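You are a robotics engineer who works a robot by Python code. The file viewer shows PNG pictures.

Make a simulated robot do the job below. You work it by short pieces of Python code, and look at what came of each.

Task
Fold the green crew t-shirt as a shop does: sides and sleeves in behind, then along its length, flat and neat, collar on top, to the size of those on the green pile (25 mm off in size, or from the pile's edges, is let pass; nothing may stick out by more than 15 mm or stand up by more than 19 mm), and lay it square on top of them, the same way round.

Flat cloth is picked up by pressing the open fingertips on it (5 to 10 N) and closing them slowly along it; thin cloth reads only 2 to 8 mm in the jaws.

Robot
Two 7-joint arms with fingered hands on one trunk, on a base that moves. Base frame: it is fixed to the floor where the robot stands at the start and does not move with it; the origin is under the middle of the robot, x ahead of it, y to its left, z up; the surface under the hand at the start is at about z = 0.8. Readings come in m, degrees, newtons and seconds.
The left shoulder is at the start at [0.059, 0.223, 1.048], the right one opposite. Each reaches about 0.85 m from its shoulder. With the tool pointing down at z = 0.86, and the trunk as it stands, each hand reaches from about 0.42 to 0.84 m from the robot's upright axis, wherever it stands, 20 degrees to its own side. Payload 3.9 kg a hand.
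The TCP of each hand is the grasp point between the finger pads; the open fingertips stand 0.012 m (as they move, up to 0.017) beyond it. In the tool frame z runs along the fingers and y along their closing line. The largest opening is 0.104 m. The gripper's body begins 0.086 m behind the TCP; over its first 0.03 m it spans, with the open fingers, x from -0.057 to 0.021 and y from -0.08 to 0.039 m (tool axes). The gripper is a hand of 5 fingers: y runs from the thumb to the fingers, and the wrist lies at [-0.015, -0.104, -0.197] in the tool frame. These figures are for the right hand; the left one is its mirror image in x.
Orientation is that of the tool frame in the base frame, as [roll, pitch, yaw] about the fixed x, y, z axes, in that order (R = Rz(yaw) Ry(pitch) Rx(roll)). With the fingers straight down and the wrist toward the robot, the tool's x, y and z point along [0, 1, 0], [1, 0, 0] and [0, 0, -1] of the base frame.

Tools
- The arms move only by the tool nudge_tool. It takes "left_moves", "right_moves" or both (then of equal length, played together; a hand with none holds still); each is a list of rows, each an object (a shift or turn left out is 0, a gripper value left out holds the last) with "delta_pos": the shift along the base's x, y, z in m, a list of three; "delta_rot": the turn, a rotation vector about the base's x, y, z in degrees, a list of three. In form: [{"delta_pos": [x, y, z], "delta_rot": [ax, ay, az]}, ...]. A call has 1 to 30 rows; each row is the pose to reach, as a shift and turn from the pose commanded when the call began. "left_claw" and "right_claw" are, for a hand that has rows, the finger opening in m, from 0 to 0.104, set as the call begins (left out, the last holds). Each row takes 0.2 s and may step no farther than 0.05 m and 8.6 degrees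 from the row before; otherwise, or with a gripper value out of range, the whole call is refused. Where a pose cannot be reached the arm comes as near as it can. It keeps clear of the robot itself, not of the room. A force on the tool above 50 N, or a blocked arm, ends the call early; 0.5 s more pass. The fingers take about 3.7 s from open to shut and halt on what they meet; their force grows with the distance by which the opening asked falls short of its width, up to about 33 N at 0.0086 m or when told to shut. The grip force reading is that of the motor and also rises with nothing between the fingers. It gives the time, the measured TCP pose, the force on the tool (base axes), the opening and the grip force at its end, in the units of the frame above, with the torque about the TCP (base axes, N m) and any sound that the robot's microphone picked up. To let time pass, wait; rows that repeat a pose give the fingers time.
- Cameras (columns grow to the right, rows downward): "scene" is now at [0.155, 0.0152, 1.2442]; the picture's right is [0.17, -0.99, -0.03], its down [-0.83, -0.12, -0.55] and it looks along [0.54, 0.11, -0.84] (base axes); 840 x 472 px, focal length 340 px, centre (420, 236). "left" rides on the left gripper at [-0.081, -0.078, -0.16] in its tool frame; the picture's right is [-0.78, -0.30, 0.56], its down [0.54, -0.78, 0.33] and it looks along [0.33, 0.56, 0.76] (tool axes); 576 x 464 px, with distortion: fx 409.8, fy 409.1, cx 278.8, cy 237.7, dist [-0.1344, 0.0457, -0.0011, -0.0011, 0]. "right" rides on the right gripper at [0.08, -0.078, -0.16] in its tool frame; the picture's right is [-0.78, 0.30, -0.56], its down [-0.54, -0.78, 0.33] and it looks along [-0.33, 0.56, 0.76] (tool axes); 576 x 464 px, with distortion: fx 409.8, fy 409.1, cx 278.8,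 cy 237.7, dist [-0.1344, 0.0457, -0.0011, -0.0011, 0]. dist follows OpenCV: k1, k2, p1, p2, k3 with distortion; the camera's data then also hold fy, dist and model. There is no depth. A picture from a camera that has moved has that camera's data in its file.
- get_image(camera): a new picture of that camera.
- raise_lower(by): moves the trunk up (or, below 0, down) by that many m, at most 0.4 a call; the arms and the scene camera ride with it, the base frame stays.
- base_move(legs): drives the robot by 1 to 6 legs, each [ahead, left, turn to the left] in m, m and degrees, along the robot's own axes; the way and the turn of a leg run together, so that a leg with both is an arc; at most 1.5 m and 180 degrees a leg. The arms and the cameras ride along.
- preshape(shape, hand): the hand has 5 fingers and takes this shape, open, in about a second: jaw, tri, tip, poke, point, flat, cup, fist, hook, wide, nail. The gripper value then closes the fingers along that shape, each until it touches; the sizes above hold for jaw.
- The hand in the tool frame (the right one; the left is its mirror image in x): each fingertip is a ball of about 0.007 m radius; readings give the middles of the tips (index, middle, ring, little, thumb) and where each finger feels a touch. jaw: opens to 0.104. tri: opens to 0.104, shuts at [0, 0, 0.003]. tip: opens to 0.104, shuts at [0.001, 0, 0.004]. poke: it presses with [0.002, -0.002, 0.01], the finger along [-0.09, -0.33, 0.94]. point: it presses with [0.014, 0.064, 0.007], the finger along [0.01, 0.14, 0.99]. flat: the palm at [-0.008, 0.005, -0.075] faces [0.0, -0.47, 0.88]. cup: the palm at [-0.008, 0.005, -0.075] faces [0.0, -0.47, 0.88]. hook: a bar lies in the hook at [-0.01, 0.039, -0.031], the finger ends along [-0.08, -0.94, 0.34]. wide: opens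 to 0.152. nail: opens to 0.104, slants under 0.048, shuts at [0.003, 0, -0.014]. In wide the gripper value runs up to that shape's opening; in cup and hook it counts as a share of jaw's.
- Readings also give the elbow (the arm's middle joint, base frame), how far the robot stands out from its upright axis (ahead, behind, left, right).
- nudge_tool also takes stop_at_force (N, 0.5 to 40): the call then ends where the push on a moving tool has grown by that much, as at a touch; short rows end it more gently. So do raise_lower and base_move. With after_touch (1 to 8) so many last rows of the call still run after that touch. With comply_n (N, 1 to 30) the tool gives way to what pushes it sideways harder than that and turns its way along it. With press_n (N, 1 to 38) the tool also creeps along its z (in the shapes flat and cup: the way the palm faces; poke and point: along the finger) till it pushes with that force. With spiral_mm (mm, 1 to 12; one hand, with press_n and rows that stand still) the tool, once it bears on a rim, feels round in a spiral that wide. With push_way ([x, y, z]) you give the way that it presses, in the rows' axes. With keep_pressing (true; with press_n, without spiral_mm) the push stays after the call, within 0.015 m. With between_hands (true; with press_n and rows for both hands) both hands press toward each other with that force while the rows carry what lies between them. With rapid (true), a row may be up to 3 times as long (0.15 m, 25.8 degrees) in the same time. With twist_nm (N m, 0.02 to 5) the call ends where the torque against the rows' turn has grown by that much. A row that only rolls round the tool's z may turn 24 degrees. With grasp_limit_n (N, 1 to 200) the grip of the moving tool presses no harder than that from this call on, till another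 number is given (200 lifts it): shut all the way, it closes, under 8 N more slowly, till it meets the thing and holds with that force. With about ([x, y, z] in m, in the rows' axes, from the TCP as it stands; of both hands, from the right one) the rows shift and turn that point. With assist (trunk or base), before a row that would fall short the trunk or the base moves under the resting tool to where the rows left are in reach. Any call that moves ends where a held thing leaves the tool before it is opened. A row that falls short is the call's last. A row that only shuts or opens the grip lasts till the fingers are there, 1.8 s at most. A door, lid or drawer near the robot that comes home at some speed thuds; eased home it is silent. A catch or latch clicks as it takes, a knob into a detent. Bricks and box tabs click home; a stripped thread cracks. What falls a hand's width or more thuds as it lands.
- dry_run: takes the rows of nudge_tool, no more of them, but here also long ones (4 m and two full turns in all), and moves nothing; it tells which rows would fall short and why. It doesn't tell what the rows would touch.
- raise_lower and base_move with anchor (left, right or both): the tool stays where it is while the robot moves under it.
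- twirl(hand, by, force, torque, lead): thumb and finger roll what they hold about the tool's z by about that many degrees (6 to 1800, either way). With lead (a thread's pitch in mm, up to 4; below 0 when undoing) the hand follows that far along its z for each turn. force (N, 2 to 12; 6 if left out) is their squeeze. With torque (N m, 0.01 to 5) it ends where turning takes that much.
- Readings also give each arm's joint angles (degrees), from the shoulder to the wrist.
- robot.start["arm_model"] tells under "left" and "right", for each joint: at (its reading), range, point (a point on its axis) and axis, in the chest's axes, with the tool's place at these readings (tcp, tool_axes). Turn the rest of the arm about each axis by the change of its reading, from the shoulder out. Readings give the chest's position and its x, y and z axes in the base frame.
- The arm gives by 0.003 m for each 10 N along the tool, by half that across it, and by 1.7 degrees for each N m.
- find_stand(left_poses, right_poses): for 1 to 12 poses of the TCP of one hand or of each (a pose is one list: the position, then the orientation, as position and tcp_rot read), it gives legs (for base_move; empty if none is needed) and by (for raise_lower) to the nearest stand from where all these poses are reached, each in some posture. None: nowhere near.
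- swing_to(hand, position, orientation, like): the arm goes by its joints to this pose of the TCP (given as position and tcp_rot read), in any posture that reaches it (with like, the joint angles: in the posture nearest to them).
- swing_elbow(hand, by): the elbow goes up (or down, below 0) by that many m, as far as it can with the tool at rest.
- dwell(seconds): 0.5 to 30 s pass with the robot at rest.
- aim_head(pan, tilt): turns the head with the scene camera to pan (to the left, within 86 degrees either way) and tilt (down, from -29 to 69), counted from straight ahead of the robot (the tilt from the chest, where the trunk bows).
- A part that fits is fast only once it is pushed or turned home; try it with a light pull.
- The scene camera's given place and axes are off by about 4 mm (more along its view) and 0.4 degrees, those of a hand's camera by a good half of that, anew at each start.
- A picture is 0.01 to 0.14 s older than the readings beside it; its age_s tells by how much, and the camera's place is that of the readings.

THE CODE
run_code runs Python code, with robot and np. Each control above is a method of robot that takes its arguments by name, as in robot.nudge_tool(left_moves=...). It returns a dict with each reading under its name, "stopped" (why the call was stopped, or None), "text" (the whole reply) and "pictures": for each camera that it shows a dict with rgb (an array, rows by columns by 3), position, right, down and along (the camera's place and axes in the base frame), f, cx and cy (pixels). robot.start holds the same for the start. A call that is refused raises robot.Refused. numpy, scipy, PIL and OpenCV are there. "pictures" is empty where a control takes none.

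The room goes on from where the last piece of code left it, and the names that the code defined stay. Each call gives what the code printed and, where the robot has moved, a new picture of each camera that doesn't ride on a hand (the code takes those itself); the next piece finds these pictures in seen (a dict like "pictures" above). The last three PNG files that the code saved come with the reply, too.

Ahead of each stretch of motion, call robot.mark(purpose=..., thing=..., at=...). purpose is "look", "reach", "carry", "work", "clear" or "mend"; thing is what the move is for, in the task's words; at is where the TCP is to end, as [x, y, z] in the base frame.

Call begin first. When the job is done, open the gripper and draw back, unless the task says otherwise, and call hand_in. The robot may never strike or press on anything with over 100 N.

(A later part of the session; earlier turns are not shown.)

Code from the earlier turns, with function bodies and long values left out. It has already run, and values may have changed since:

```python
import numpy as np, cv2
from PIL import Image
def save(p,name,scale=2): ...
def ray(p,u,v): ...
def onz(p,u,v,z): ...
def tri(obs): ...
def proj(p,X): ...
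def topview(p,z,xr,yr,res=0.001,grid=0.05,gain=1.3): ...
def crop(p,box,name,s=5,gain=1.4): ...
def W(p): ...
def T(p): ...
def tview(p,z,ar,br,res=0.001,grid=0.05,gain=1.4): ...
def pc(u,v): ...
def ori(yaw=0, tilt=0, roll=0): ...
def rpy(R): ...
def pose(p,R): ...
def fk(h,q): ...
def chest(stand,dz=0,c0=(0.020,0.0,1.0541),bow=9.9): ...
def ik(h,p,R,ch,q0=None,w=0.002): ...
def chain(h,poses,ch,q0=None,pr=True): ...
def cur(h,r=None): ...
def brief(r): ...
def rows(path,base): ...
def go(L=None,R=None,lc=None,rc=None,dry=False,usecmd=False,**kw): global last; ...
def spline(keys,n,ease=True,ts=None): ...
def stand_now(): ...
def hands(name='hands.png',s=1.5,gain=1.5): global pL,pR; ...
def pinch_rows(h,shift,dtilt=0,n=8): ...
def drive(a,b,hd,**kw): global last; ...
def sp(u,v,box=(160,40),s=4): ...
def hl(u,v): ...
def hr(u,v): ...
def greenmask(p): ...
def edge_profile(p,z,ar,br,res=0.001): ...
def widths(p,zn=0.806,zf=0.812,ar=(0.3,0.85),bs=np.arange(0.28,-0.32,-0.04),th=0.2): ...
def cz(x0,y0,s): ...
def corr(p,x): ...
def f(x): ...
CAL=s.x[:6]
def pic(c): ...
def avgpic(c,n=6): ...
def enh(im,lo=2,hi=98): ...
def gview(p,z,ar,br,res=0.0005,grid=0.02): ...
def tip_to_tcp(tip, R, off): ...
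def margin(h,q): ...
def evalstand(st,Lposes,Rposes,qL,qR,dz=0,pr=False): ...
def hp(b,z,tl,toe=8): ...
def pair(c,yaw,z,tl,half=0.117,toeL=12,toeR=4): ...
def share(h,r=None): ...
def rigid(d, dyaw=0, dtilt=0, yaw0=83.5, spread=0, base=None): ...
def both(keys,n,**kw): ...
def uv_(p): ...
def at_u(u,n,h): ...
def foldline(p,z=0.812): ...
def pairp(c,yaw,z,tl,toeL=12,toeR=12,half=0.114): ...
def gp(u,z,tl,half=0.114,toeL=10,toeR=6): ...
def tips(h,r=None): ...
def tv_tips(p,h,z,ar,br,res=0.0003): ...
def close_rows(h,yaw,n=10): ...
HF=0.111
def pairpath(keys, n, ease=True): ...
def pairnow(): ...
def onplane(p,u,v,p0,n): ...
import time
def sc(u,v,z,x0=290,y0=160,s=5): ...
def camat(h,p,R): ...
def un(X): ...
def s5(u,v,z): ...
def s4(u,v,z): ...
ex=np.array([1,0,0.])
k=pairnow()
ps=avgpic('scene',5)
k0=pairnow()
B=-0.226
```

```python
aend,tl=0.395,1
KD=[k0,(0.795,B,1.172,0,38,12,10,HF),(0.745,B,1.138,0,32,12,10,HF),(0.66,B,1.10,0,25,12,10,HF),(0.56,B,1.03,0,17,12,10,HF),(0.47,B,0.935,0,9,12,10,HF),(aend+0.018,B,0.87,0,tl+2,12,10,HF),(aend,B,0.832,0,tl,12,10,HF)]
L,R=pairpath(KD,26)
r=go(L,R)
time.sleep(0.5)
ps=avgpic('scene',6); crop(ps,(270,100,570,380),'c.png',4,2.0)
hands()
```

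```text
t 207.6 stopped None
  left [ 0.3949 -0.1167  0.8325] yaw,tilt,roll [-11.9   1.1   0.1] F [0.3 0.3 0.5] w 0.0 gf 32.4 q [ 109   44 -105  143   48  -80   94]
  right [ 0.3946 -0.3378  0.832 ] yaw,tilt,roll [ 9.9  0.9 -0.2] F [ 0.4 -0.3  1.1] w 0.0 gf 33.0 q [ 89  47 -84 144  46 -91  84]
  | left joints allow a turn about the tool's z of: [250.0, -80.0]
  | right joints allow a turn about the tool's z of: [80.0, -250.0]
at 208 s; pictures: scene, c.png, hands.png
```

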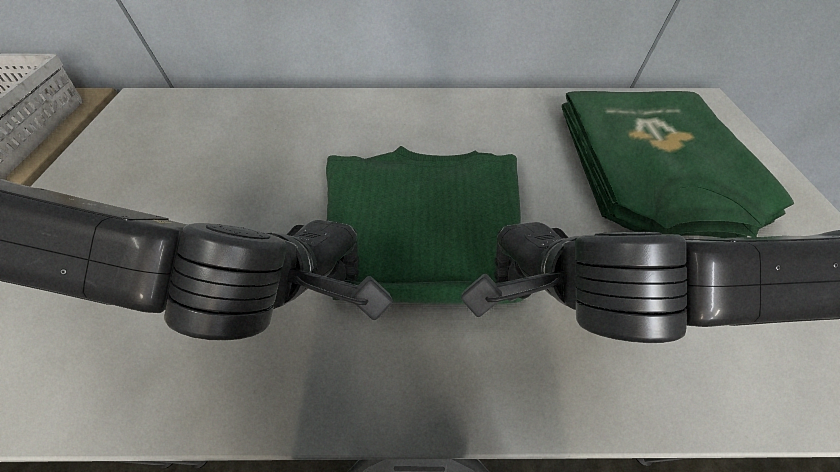

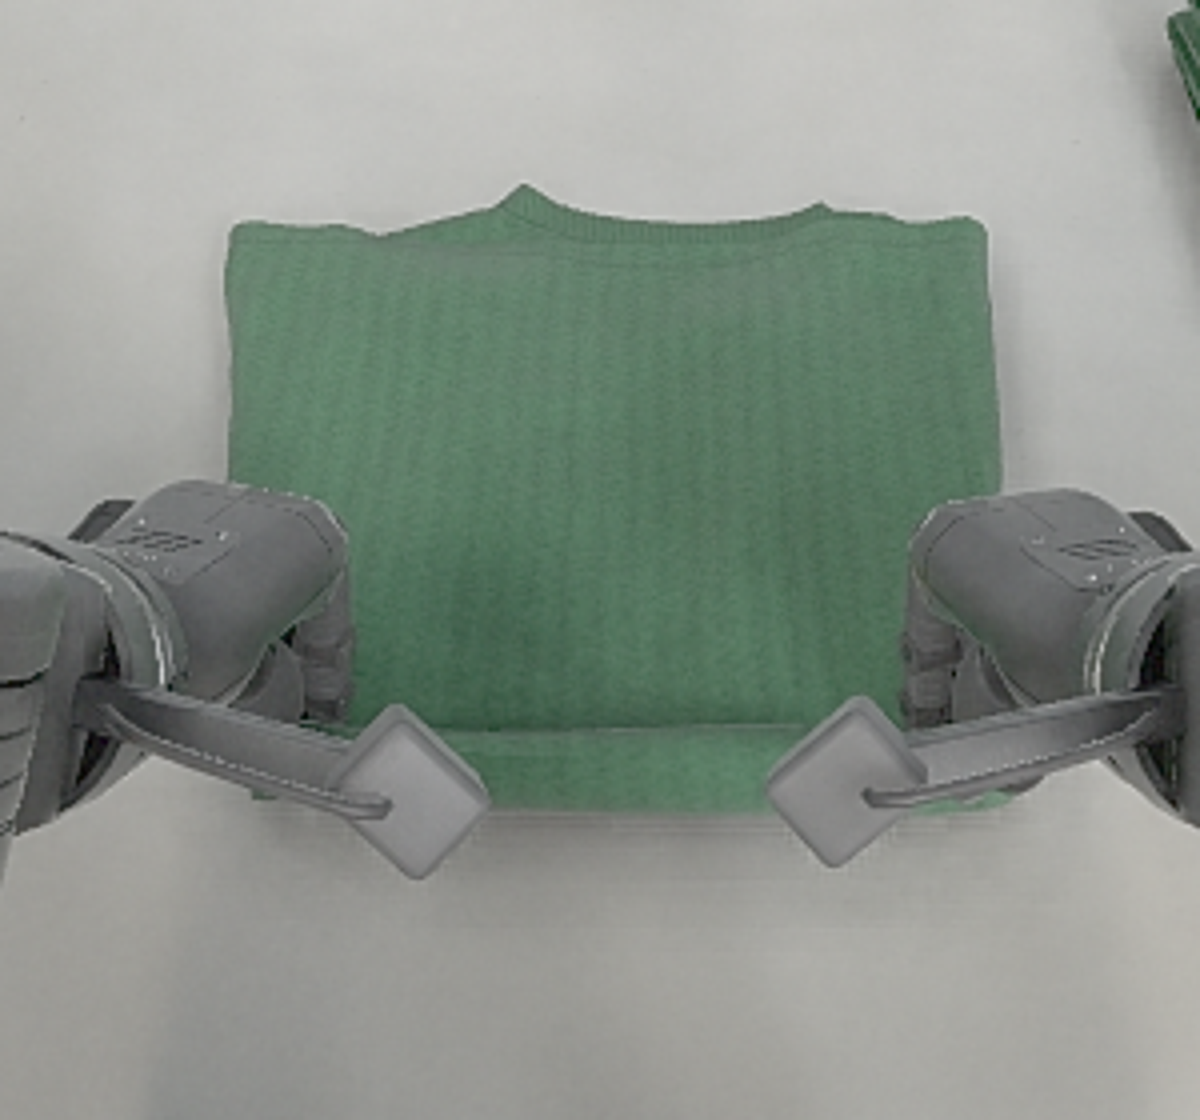

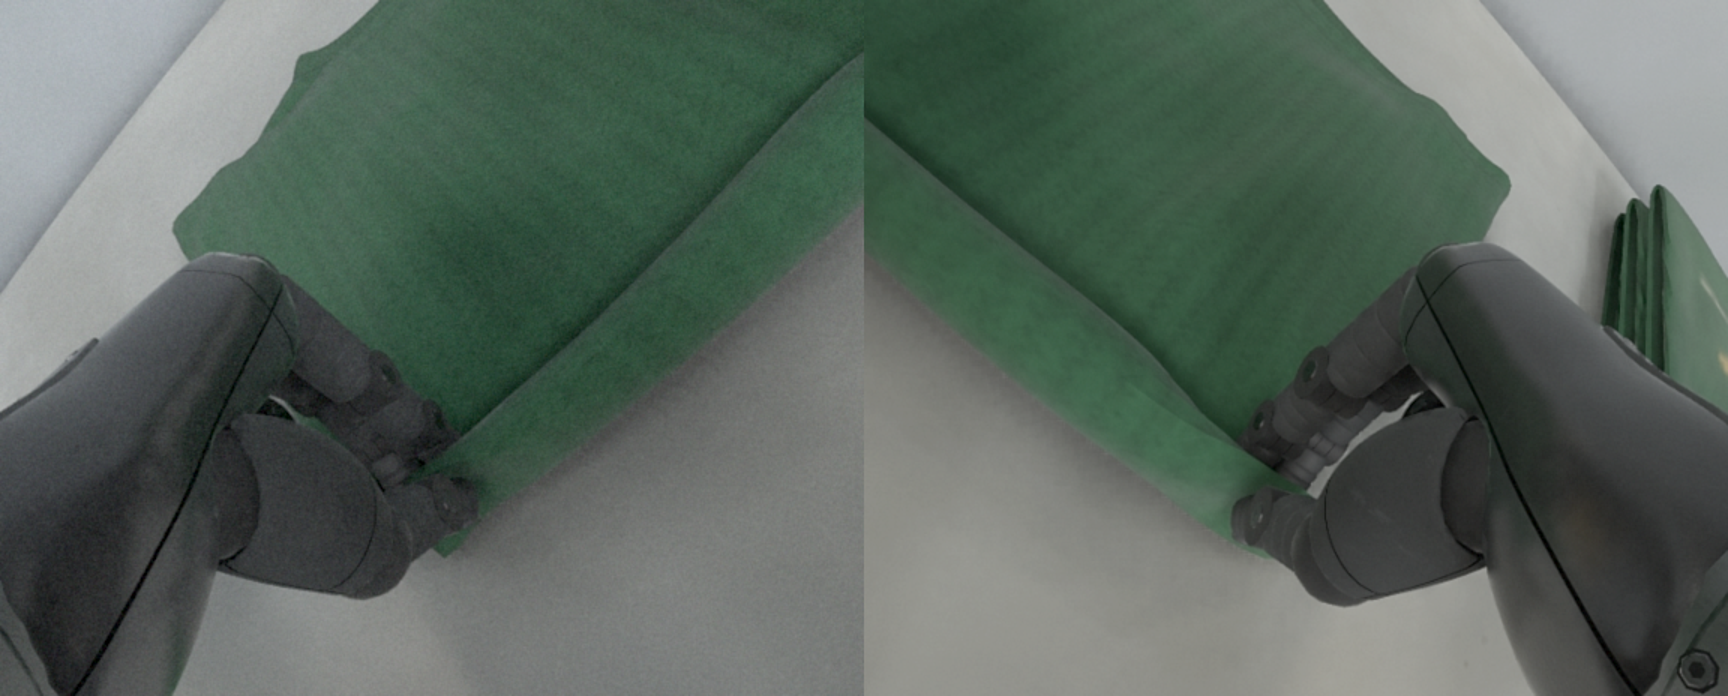

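```python
ps=avgpic('scene',12)
def s4(u,v,z): return np.round(sc(u,v,z,270,100,4),3)
for nm,(u,v),zs in [('hemL',(230,226),(0.802,0.81)),('hemR',(985,225),(0.802,0.81)),('tipL',(525,184),(0.802,)),('tipR',(822,204),(0.802,)),('sh x',(385,236),(0.805,0.815)),('hem mid',(640,248),(0.812,0.82)),('eL',(229,470),(0.805,0.812)),('eR',(1001,480),(0.805,0.812)),('foldL',(255,797),(0.81,)),('foldR',(1008,800),(0.81,)),('fold',(620,808),(0.81,0.82))]:
    print(nm,[s4(u,v,z) for z in zs])
crop(ps,(315,135,535,200),'c.png',8,2.2)
```

```text
hemL [array([ 0.688, -0.034,  0.802]), array([ 0.678, -0.038,  0.81 ])]
hemR [array([ 0.693, -0.404,  0.802]), array([ 0.684, -0.4  ,  0.81 ])]
tipL [array([ 0.721, -0.177,  0.802])]
tipR [array([ 0.708, -0.325,  0.802])]
sh x [array([ 0.678, -0.112,  0.805]), array([ 0.666, -0.114,  0.815])]
hem mid [array([ 0.663, -0.234,  0.812]), array([ 0.654, -0.234,  0.82 ])]
eL [array([ 0.531, -0.062,  0.805]), array([ 0.525, -0.064,  0.812])]
eR [array([ 0.529, -0.384,  0.805]), array([ 0.523, -0.381,  0.812])]
foldL [array([ 0.379, -0.098,  0.81 ])]
foldR [array([ 0.381, -0.361,  0.81 ])]
fold [array([ 0.376, -0.225,  0.81 ]), array([ 0.372, -0.225,  0.82 ])]
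at 208 s; pictures: c.png
```

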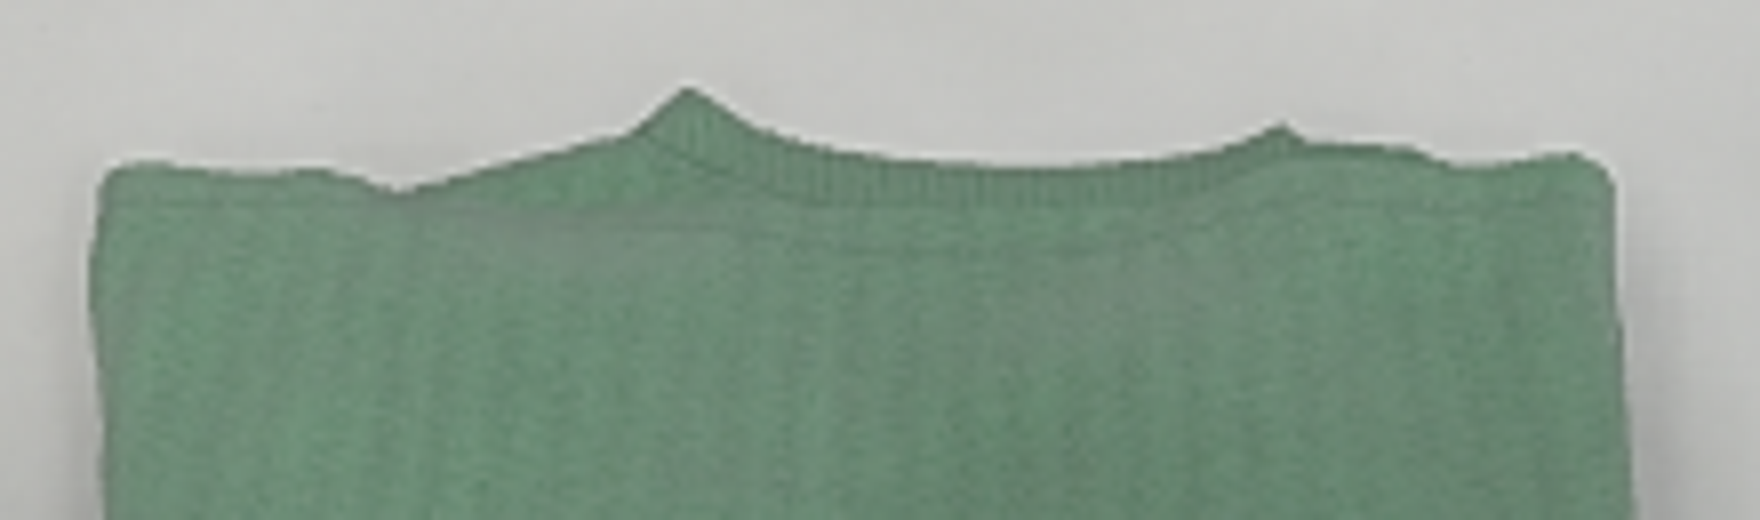

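```python
p0=corr(robot.start['pictures']['scene'],CAL)
Image.fromarray(tview(p0,0.802,(0.15,1.0),(-0.55,0.5),0.001,0.05,1.6)).save('tv0.png')
k0=pairnow()
L1,R1=pairpath([k0,(0.388,B,0.836,0,-3,12,10,HF),(0.381,B,0.842,0,-6,12,10,HF)],6,ease=False)
hl_=(np.array([0.672,-0.062,0.872]),ori(-5,0)); hr_=(np.array([0.672,-0.390,0.872]),ori(5,0))
ml,mr=pairp((0.395,B),0,0.89,-4,12,10,HF); nl,nr=pairp((0.52,B),0,0.915,0,9,8,0.138)
L=L1+spline([L1[-1],ml,nl,hl_],14); R=R1+spline([R1[-1],mr,nr,hr_],14)
d=robot.dry_run(left_moves=rows(L,cur('left')),right_moves=rows(R,cur('right'))); print(d['text'].split('\nleft fingertips')[0][:900])
if 'every row' in d['text']:
    robot.mark(purpose="mend",thing="hem corners of the green t-shirt",at=[float(x) for x in W([0.675,-0.062,0.81])])
    r=go(L,R,0.04,0.04)
    hands()
```

```text
every row is in reach
t 212.7 stopped None
  left [ 0.6716 -0.062   0.8714] yaw,tilt,roll [-5.2 -0.1  0.2] F [ 0.1  0.4 -0.1] w 0.041 gf 0.0 q [ 108   35 -100   83   70  -60   51]
  right [ 0.6717 -0.3899  0.8717] yaw,tilt,roll [ 5.4 -0.1 -0.1] F [ 0.1 -0.6  0. ] w 0.0406 gf 0.0 q [ 95  35 -79  83  60 -70  44]
  | left joints allow a turn about the tool's z of: [90.0, -100.0]
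  | right joints allow a turn about the tool's z of: [100.0, -90.0]
at 213 s; pictures: scene, tv0.png, hands.png
```

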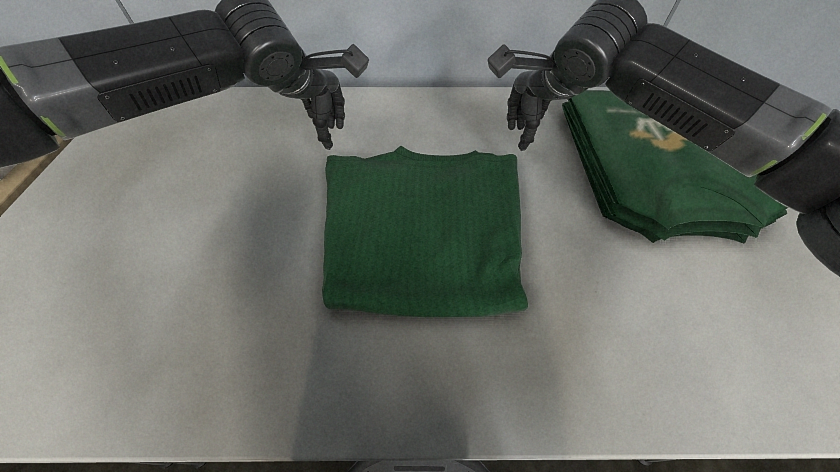

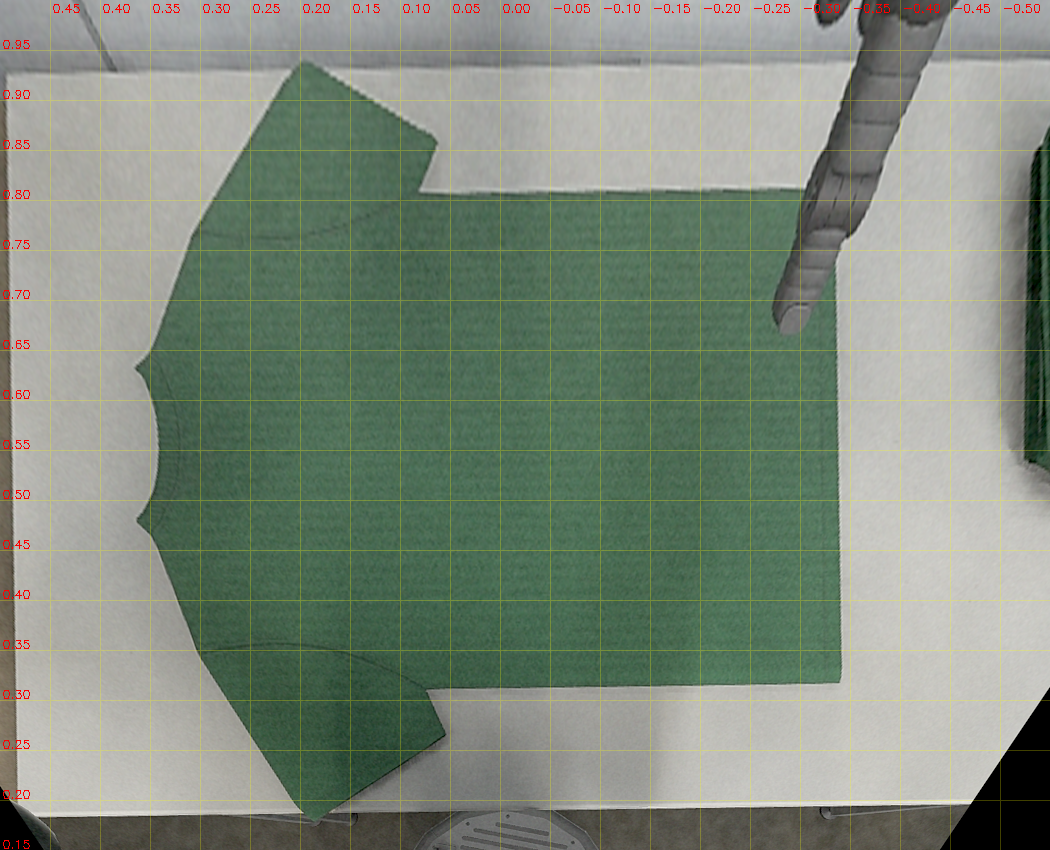

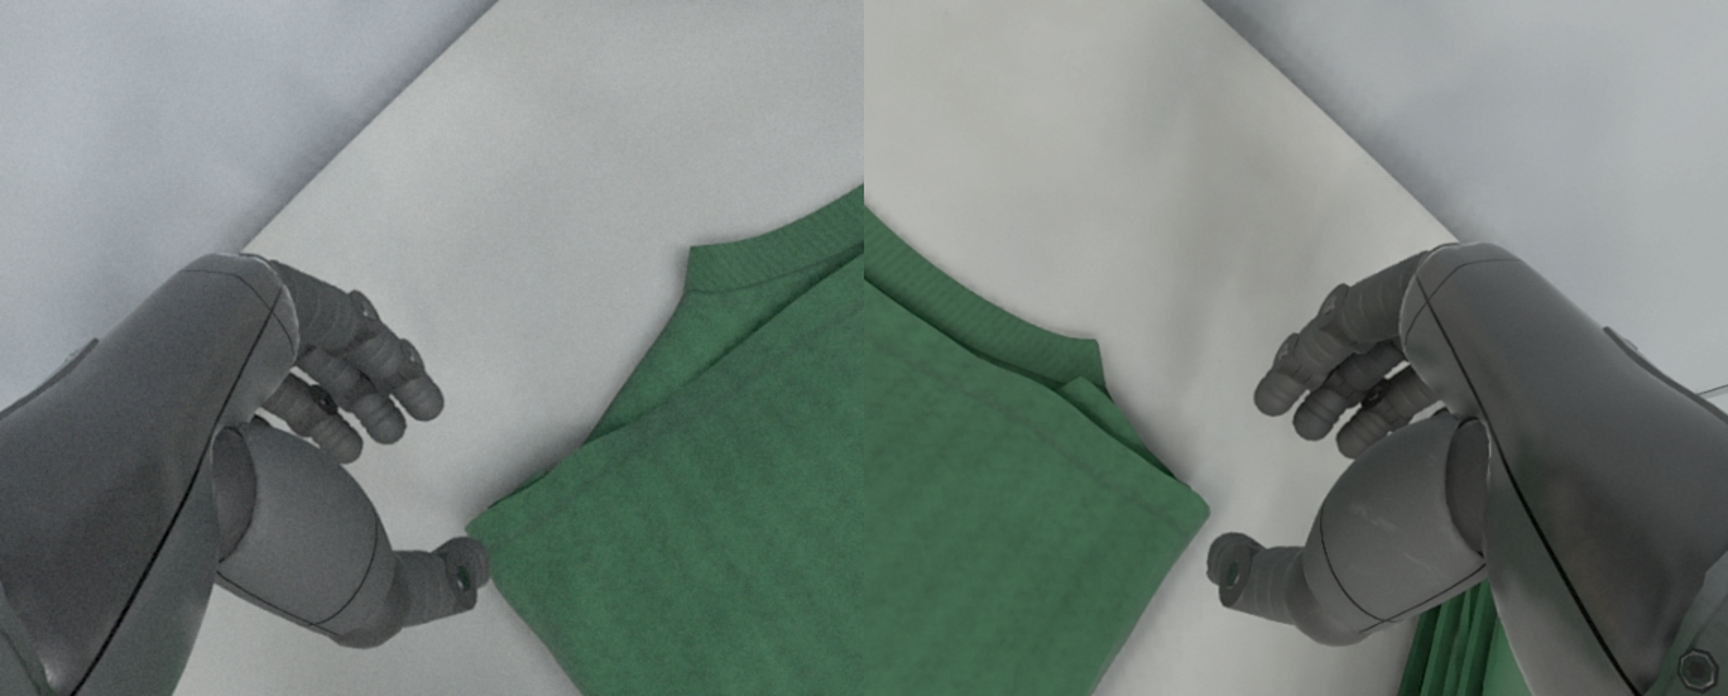

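```python
pL=avgpic('left',8);pR=avgpic('right',8);ps=avgpic('scene',10)
a=tview(pL,0.806,(0.58,0.76),(-0.24,-0.0),0.0003,0.02,2.0); b=tview(pR,0.806,(0.58,0.76),(-0.44,-0.20),0.0003,0.02,2.0)
Image.fromarray(np.hstack([a,b])).save('tv.png')
Image.fromarray(tview(ps,0.81,(0.32,0.76),(-0.46,0.02),0.0005,0.05,2.0)).save('tv2.png')
crop(pL,(290,130,576,400),'c.png',4,2.2)
```

```text
at 213 s; pictures: tv.png, tv2.png, c.png
```

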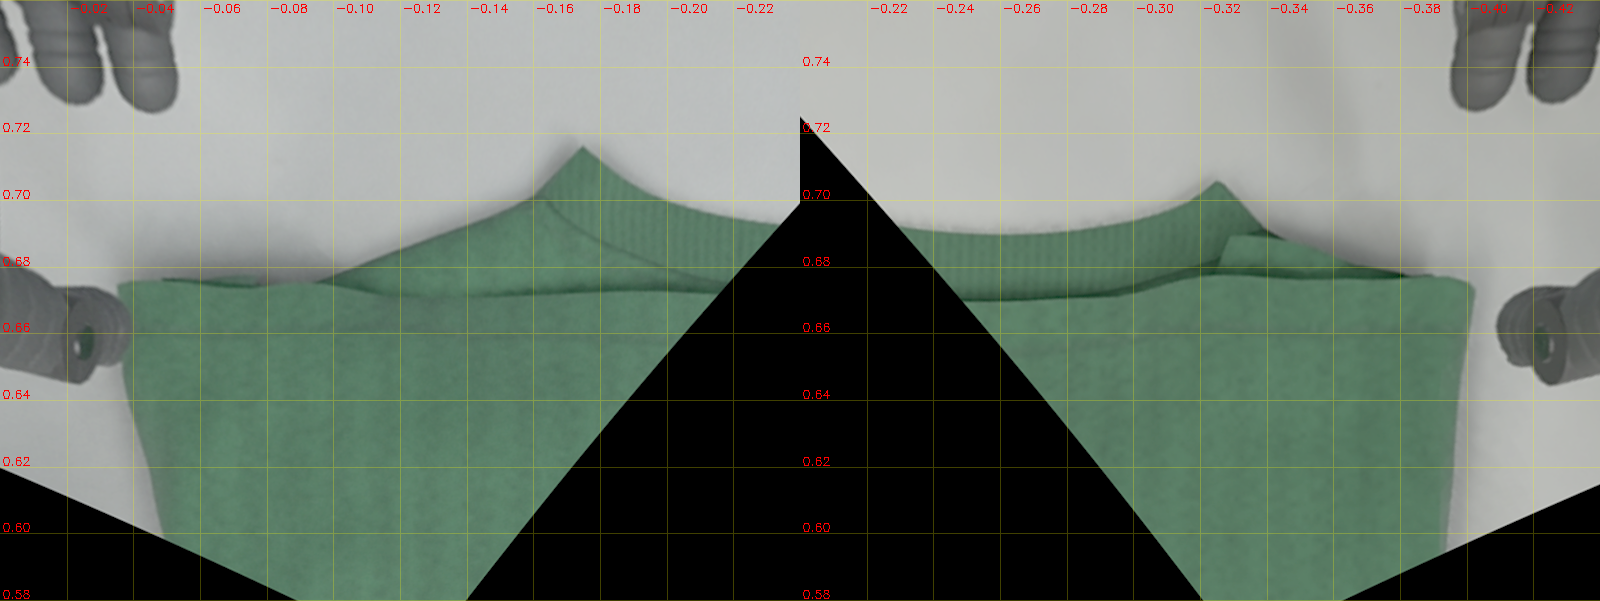

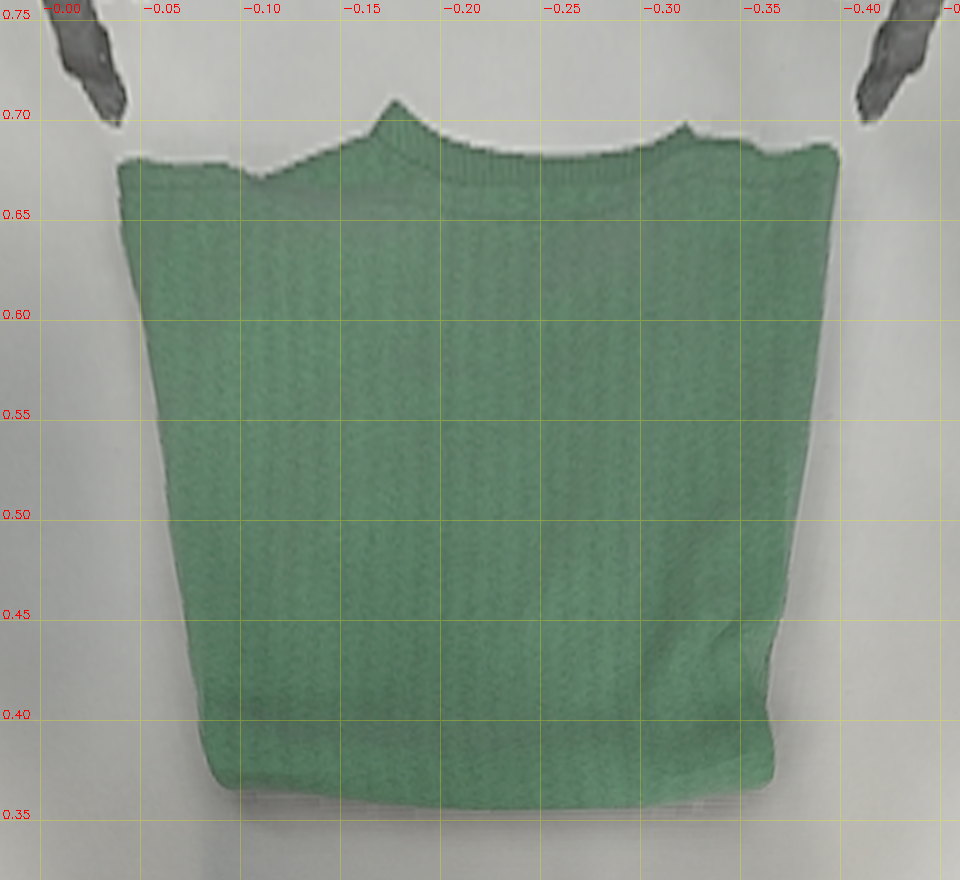

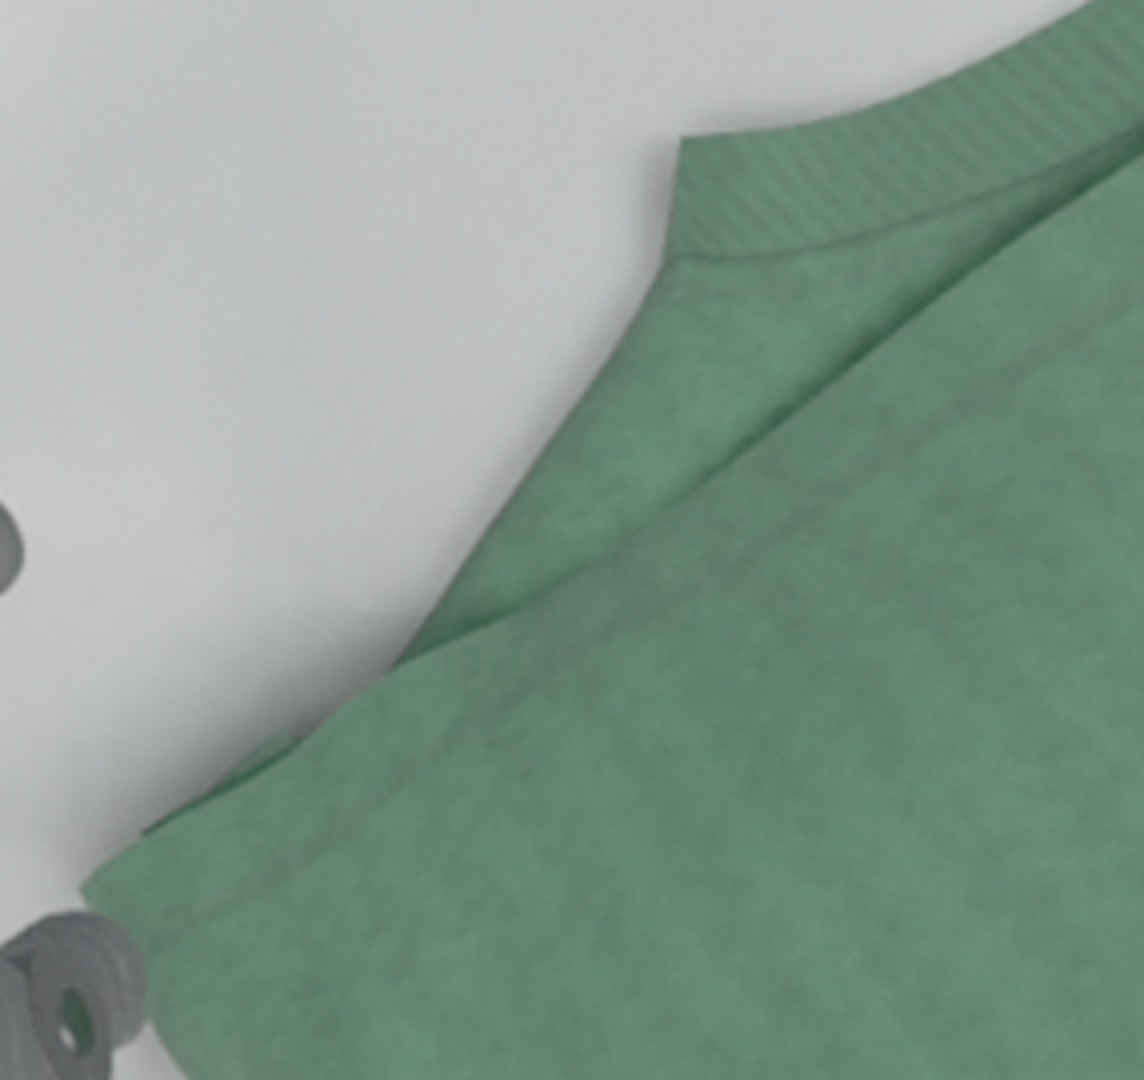

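```python
kl=(np.array([0.651,-0.053,0.8165]),ori(10,0)); kr=(np.array([0.6555,-0.3925,0.8165]),ori(-10,0))
L=spline([cur('left'),(kl[0]+[0.002,0,0.022],ori(8,0)),kl],7); R=spline([cur('right'),(kr[0]+[0.002,0,0.022],ori(-8,0)),kr],7)
r=go(L,R,0.025,0.020)
r=go([kl]*3,[kr]*3,press_n=6)
share('left');share('right')
print(tips('left'),tips('right'))
hands()
```

```text
t 214.6 stopped None
  left [ 0.6516 -0.0527  0.8162] yaw,tilt,roll [10.  -0.1  0. ] F [-0.   0.5  0.3] w 0.0226 gf 0.1 q [ 104   34 -103   89   58  -66   75]
  right [ 0.6553 -0.3922  0.8169] yaw,tilt,roll [-10.2   0.2   0.1] F [ 0.2 -0.4  0.6] w 0.0191 gf 0.0 q [ 90  35 -82  88  48 -76  66]
  | left joints allow a turn about the tool's z of: [110.0, -100.0]
  | right joints allow a turn about the tool's z of: [100.0, -110.0]
t 215.8 stopped None
  left [ 0.6508 -0.0529  0.8136] yaw,tilt,roll [10.1  0.1 -0.1] F [0.4 0.5 5.3] w 0.0242 gf 0.2 q [ 104   34 -103   88   58  -66   75]
  right [ 0.6554 -0.3923  0.814 ] yaw,tilt,roll [-10.2   0.3   0.2] F [-0.1 -0.6  5.6] w 0.0187 gf 0.0 q [ 90  34 -82  87  48 -75  66]
  | left joints allow a turn about the tool's z of: [110.0, -100.0]
  | right joints allow a turn about the tool's z of: [100.0, -110.0]
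left tool F [ 0.4  0.5 -5.3] M [-0.009 -0.089  0.04 ] centre of push y 0.0017
right tool F [-0.6  0.  -5.6] M [ 0.019  0.12  -0.049] centre of push y -0.0034
[[ 0.6704 -0.0554  0.8101]
 [ 0.6674 -0.0389  0.8105]
 [ 0.6658 -0.0212  0.8139]
 [ 0.6661 -0.006   0.8253]
 [ 0.6313 -0.056   0.8104]] [[ 0.6724 -0.389   0.8098]
 [ 0.6699 -0.4059  0.8096]
 [ 0.6675 -0.4221  0.8143]
 [ 0.6678 -0.4384  0.8258]
 [ 0.6381 -0.3885  0.811 ]]
at 216 s; pictures: scene, hands.png
```

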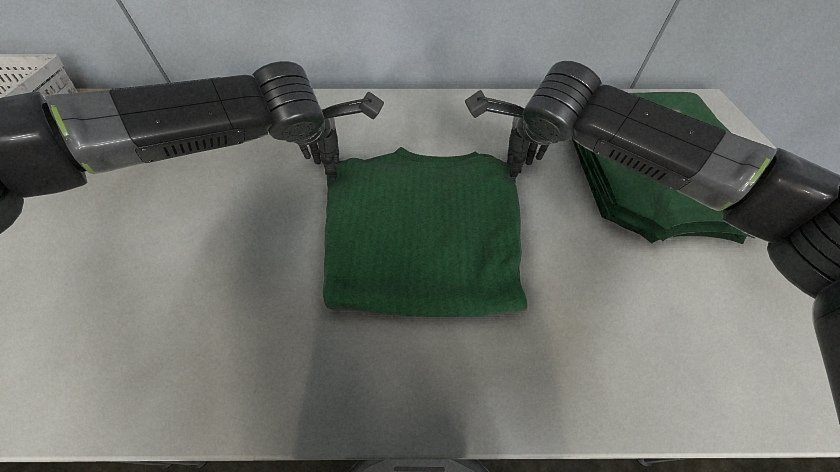

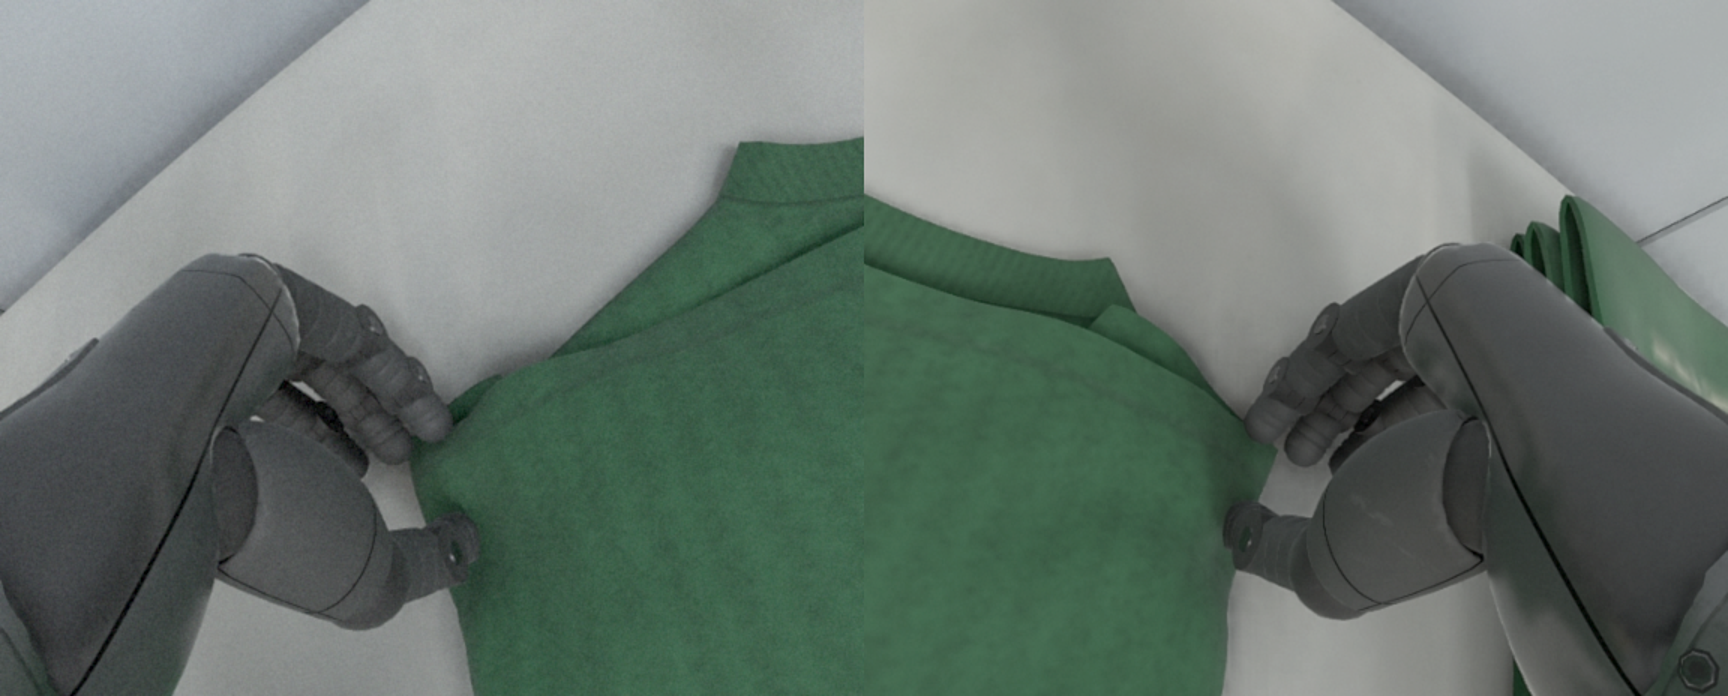

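```python
def prow(h,yaw,sh,n=7,m=4.3):
    p,R=cur(h); d=np.array([np.cos(np.radians(yaw)),np.sin(np.radians(yaw)),0])
    return [(p+d*sh*min(1,(i+1)/m),R) for i in range(n)]
r=go(prow('left',10,-0.011),prow('right',-10,-0.008,m=3.5),0.0,0.0,press_n=6)
(pl,Rl),(pr,Rr)=cur('left'),cur('right')
L=spline([(pl,Rl),(pl+[0,-0.003,0.024],Rl)],4);R=spline([(pr,Rr),(pr+[0,0.002,0.024],Rr)],4)
r=go(L,R)
hands()
ps=avgpic('scene',6); crop(ps,(290,110,560,330),'c.png',5,2.0)
```

```text
t 217.8 stopped None
  left [ 0.6399 -0.0556  0.8144] yaw,tilt,roll [10.   0.1 -0.1] F [-0.1  1.   5.5] w 0.0 gf 32.4 q [ 104   35 -103   92   57  -67   77]
  right [ 0.6486 -0.3912  0.8123] yaw,tilt,roll [-10.3  -0.    0.3] F [ 0.8 -1.5  4.1] w 0.0 gf 32.6 q [ 89  35 -81  89  48 -76  67]
  | left joints allow a turn about the tool's z of: [120.0, -110.0]
  | right joints allow a turn about the tool's z of: [100.0, -120.0]
t 219.2 stopped None
  left [ 0.6397 -0.0583  0.8351] yaw,tilt,roll [10.  -0.1  0. ] F [ 0.2  0.6 -0.2] w 0.0 gf 33.1 q [ 106   35 -102   92   59  -69   75]
  right [ 0.6476 -0.3889  0.8339] yaw,tilt,roll [-10.2  -0.1   0.2] F [-0.  -0.6  0. ] w 0.0 gf 21.4 q [ 91  35 -80  90  50 -78  66]
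  | left joints allow a turn about the tool's z of: [120.0, -110.0]
  | right joints allow a turn about the tool's z of: [100.0, -120.0]
at 220 s; pictures: scene, hands.png, c.png
```

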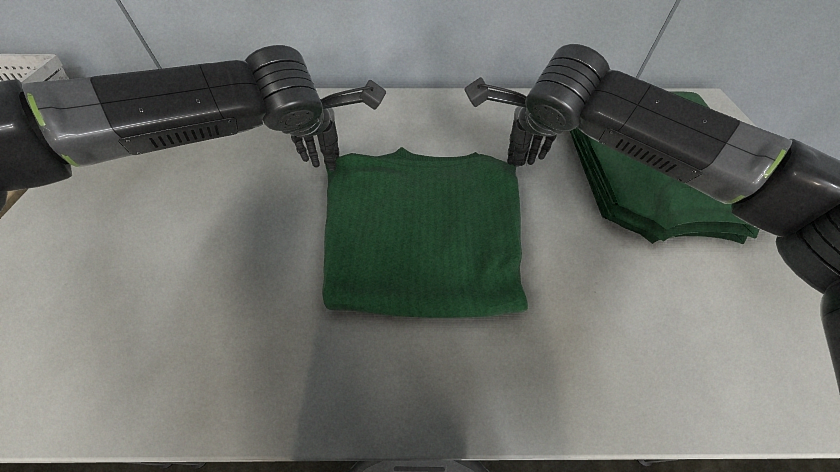

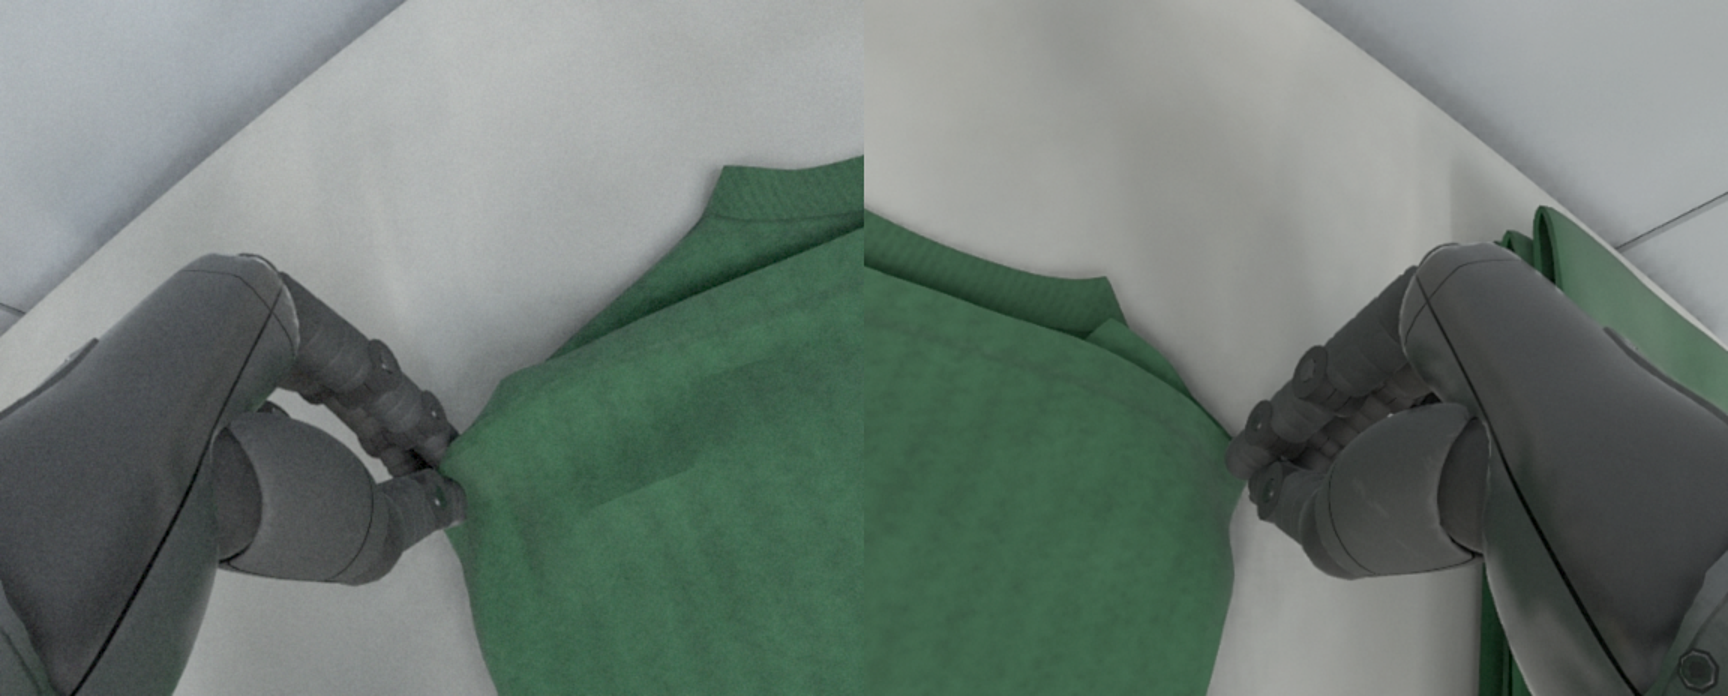

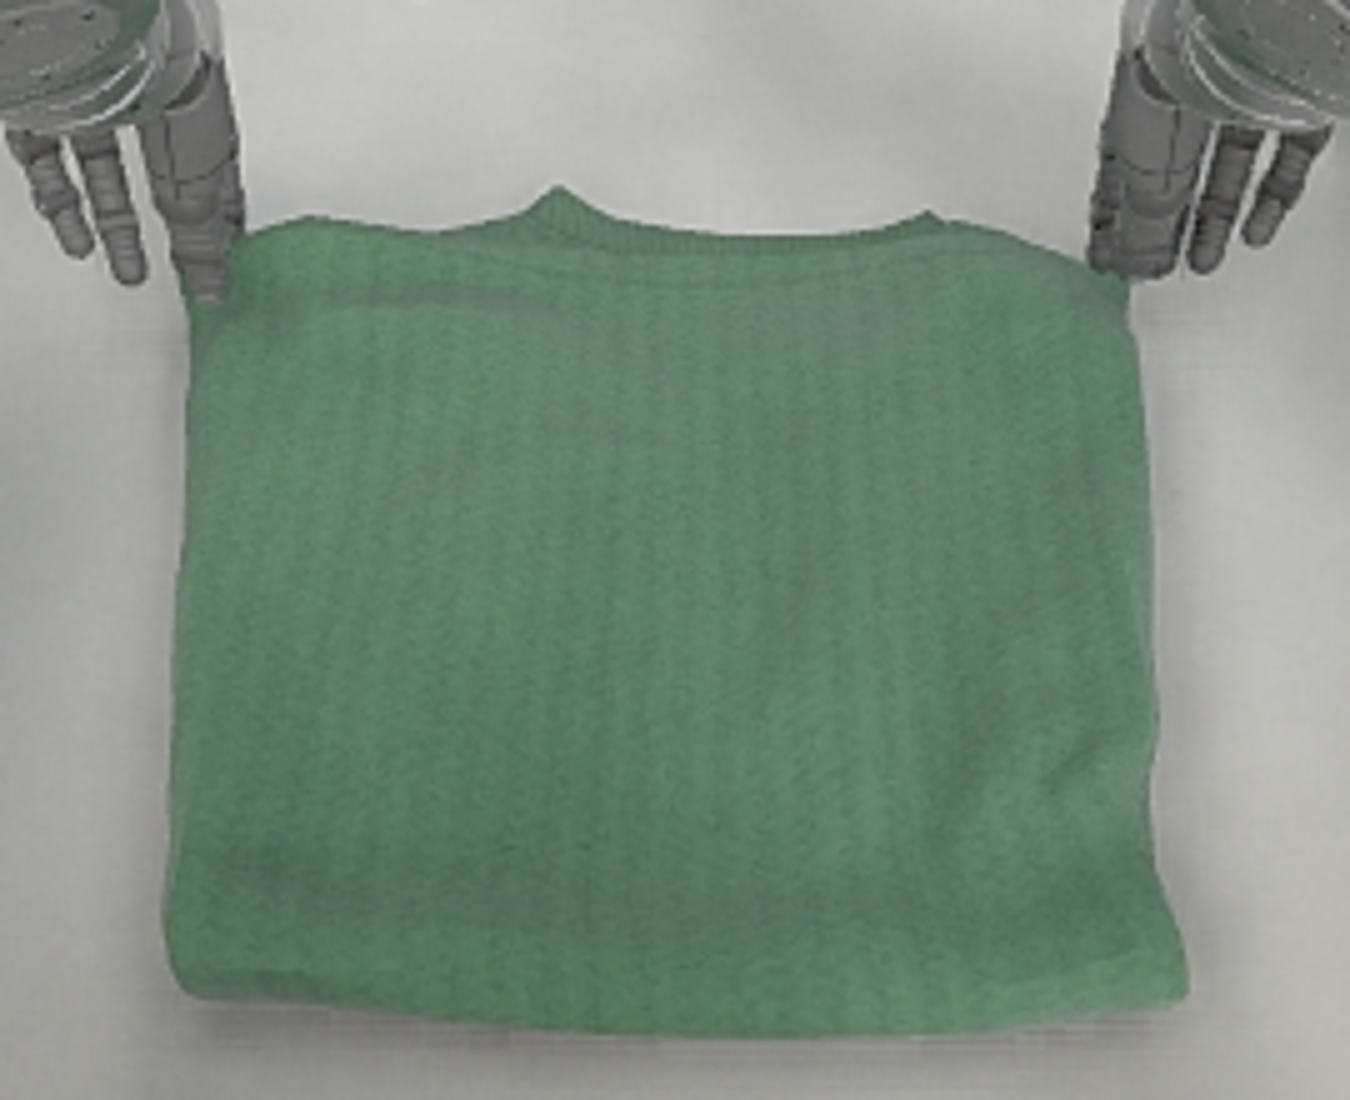

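```python
apx=np.array([0.37,-0.082]); pl,Rl=cur('left'); rr=np.linalg.norm(pl[:2]-apx); th0=np.degrees(np.arctan2(*(pl[:2]-apx)[::-1]))
def arcL(th,z): return (np.r_[apx+rr*np.array([np.cos(np.radians(th)),np.sin(np.radians(th))]),z],ori(10+(th-th0)*0.92,0))
print(rr,th0)
L=spline([cur('left'),arcL(0,0.846),arcL(-9,0.848),arcL(-16,0.843),arcL(-20.7,0.835)],14)
R=spline([cur('right'),(np.array([0.655,-0.405,0.85]),ori(0,0)),(np.array([0.662,-0.415,0.862]),ori(8,0))],14)
print(L[-1][0])
r=go(L,R,None,0.035)
hands()
ps=avgpic('scene',6); crop(ps,(290,110,560,330),'c.png',5,2.0)
```

```text
0.2707454584305694 5.021516597797108
[ 0.6233 -0.1777  0.835 ]
t 223.1 stopped None
  left [ 0.6237 -0.1775  0.8353] yaw,tilt,roll [-13.3   0.3   0.2] F [0.2 0.9 0.4] w 0.0 gf 33.4 q [ 105   25 -100   90   62  -61   62]
  right [ 0.6617 -0.4157  0.8617] yaw,tilt,roll [ 8.3 -0.  -0.1] F [-0.2 -0.5  0. ] w 0.0335 gf 0.0 q [ 92  40 -77  86  61 -68  39]
  | left joints allow a turn about the tool's z of: [110.0, -110.0]
  | right joints allow a turn about the tool's z of: [110.0, -90.0]
at 224 s; pictures: scene, hands.png, c.png
```

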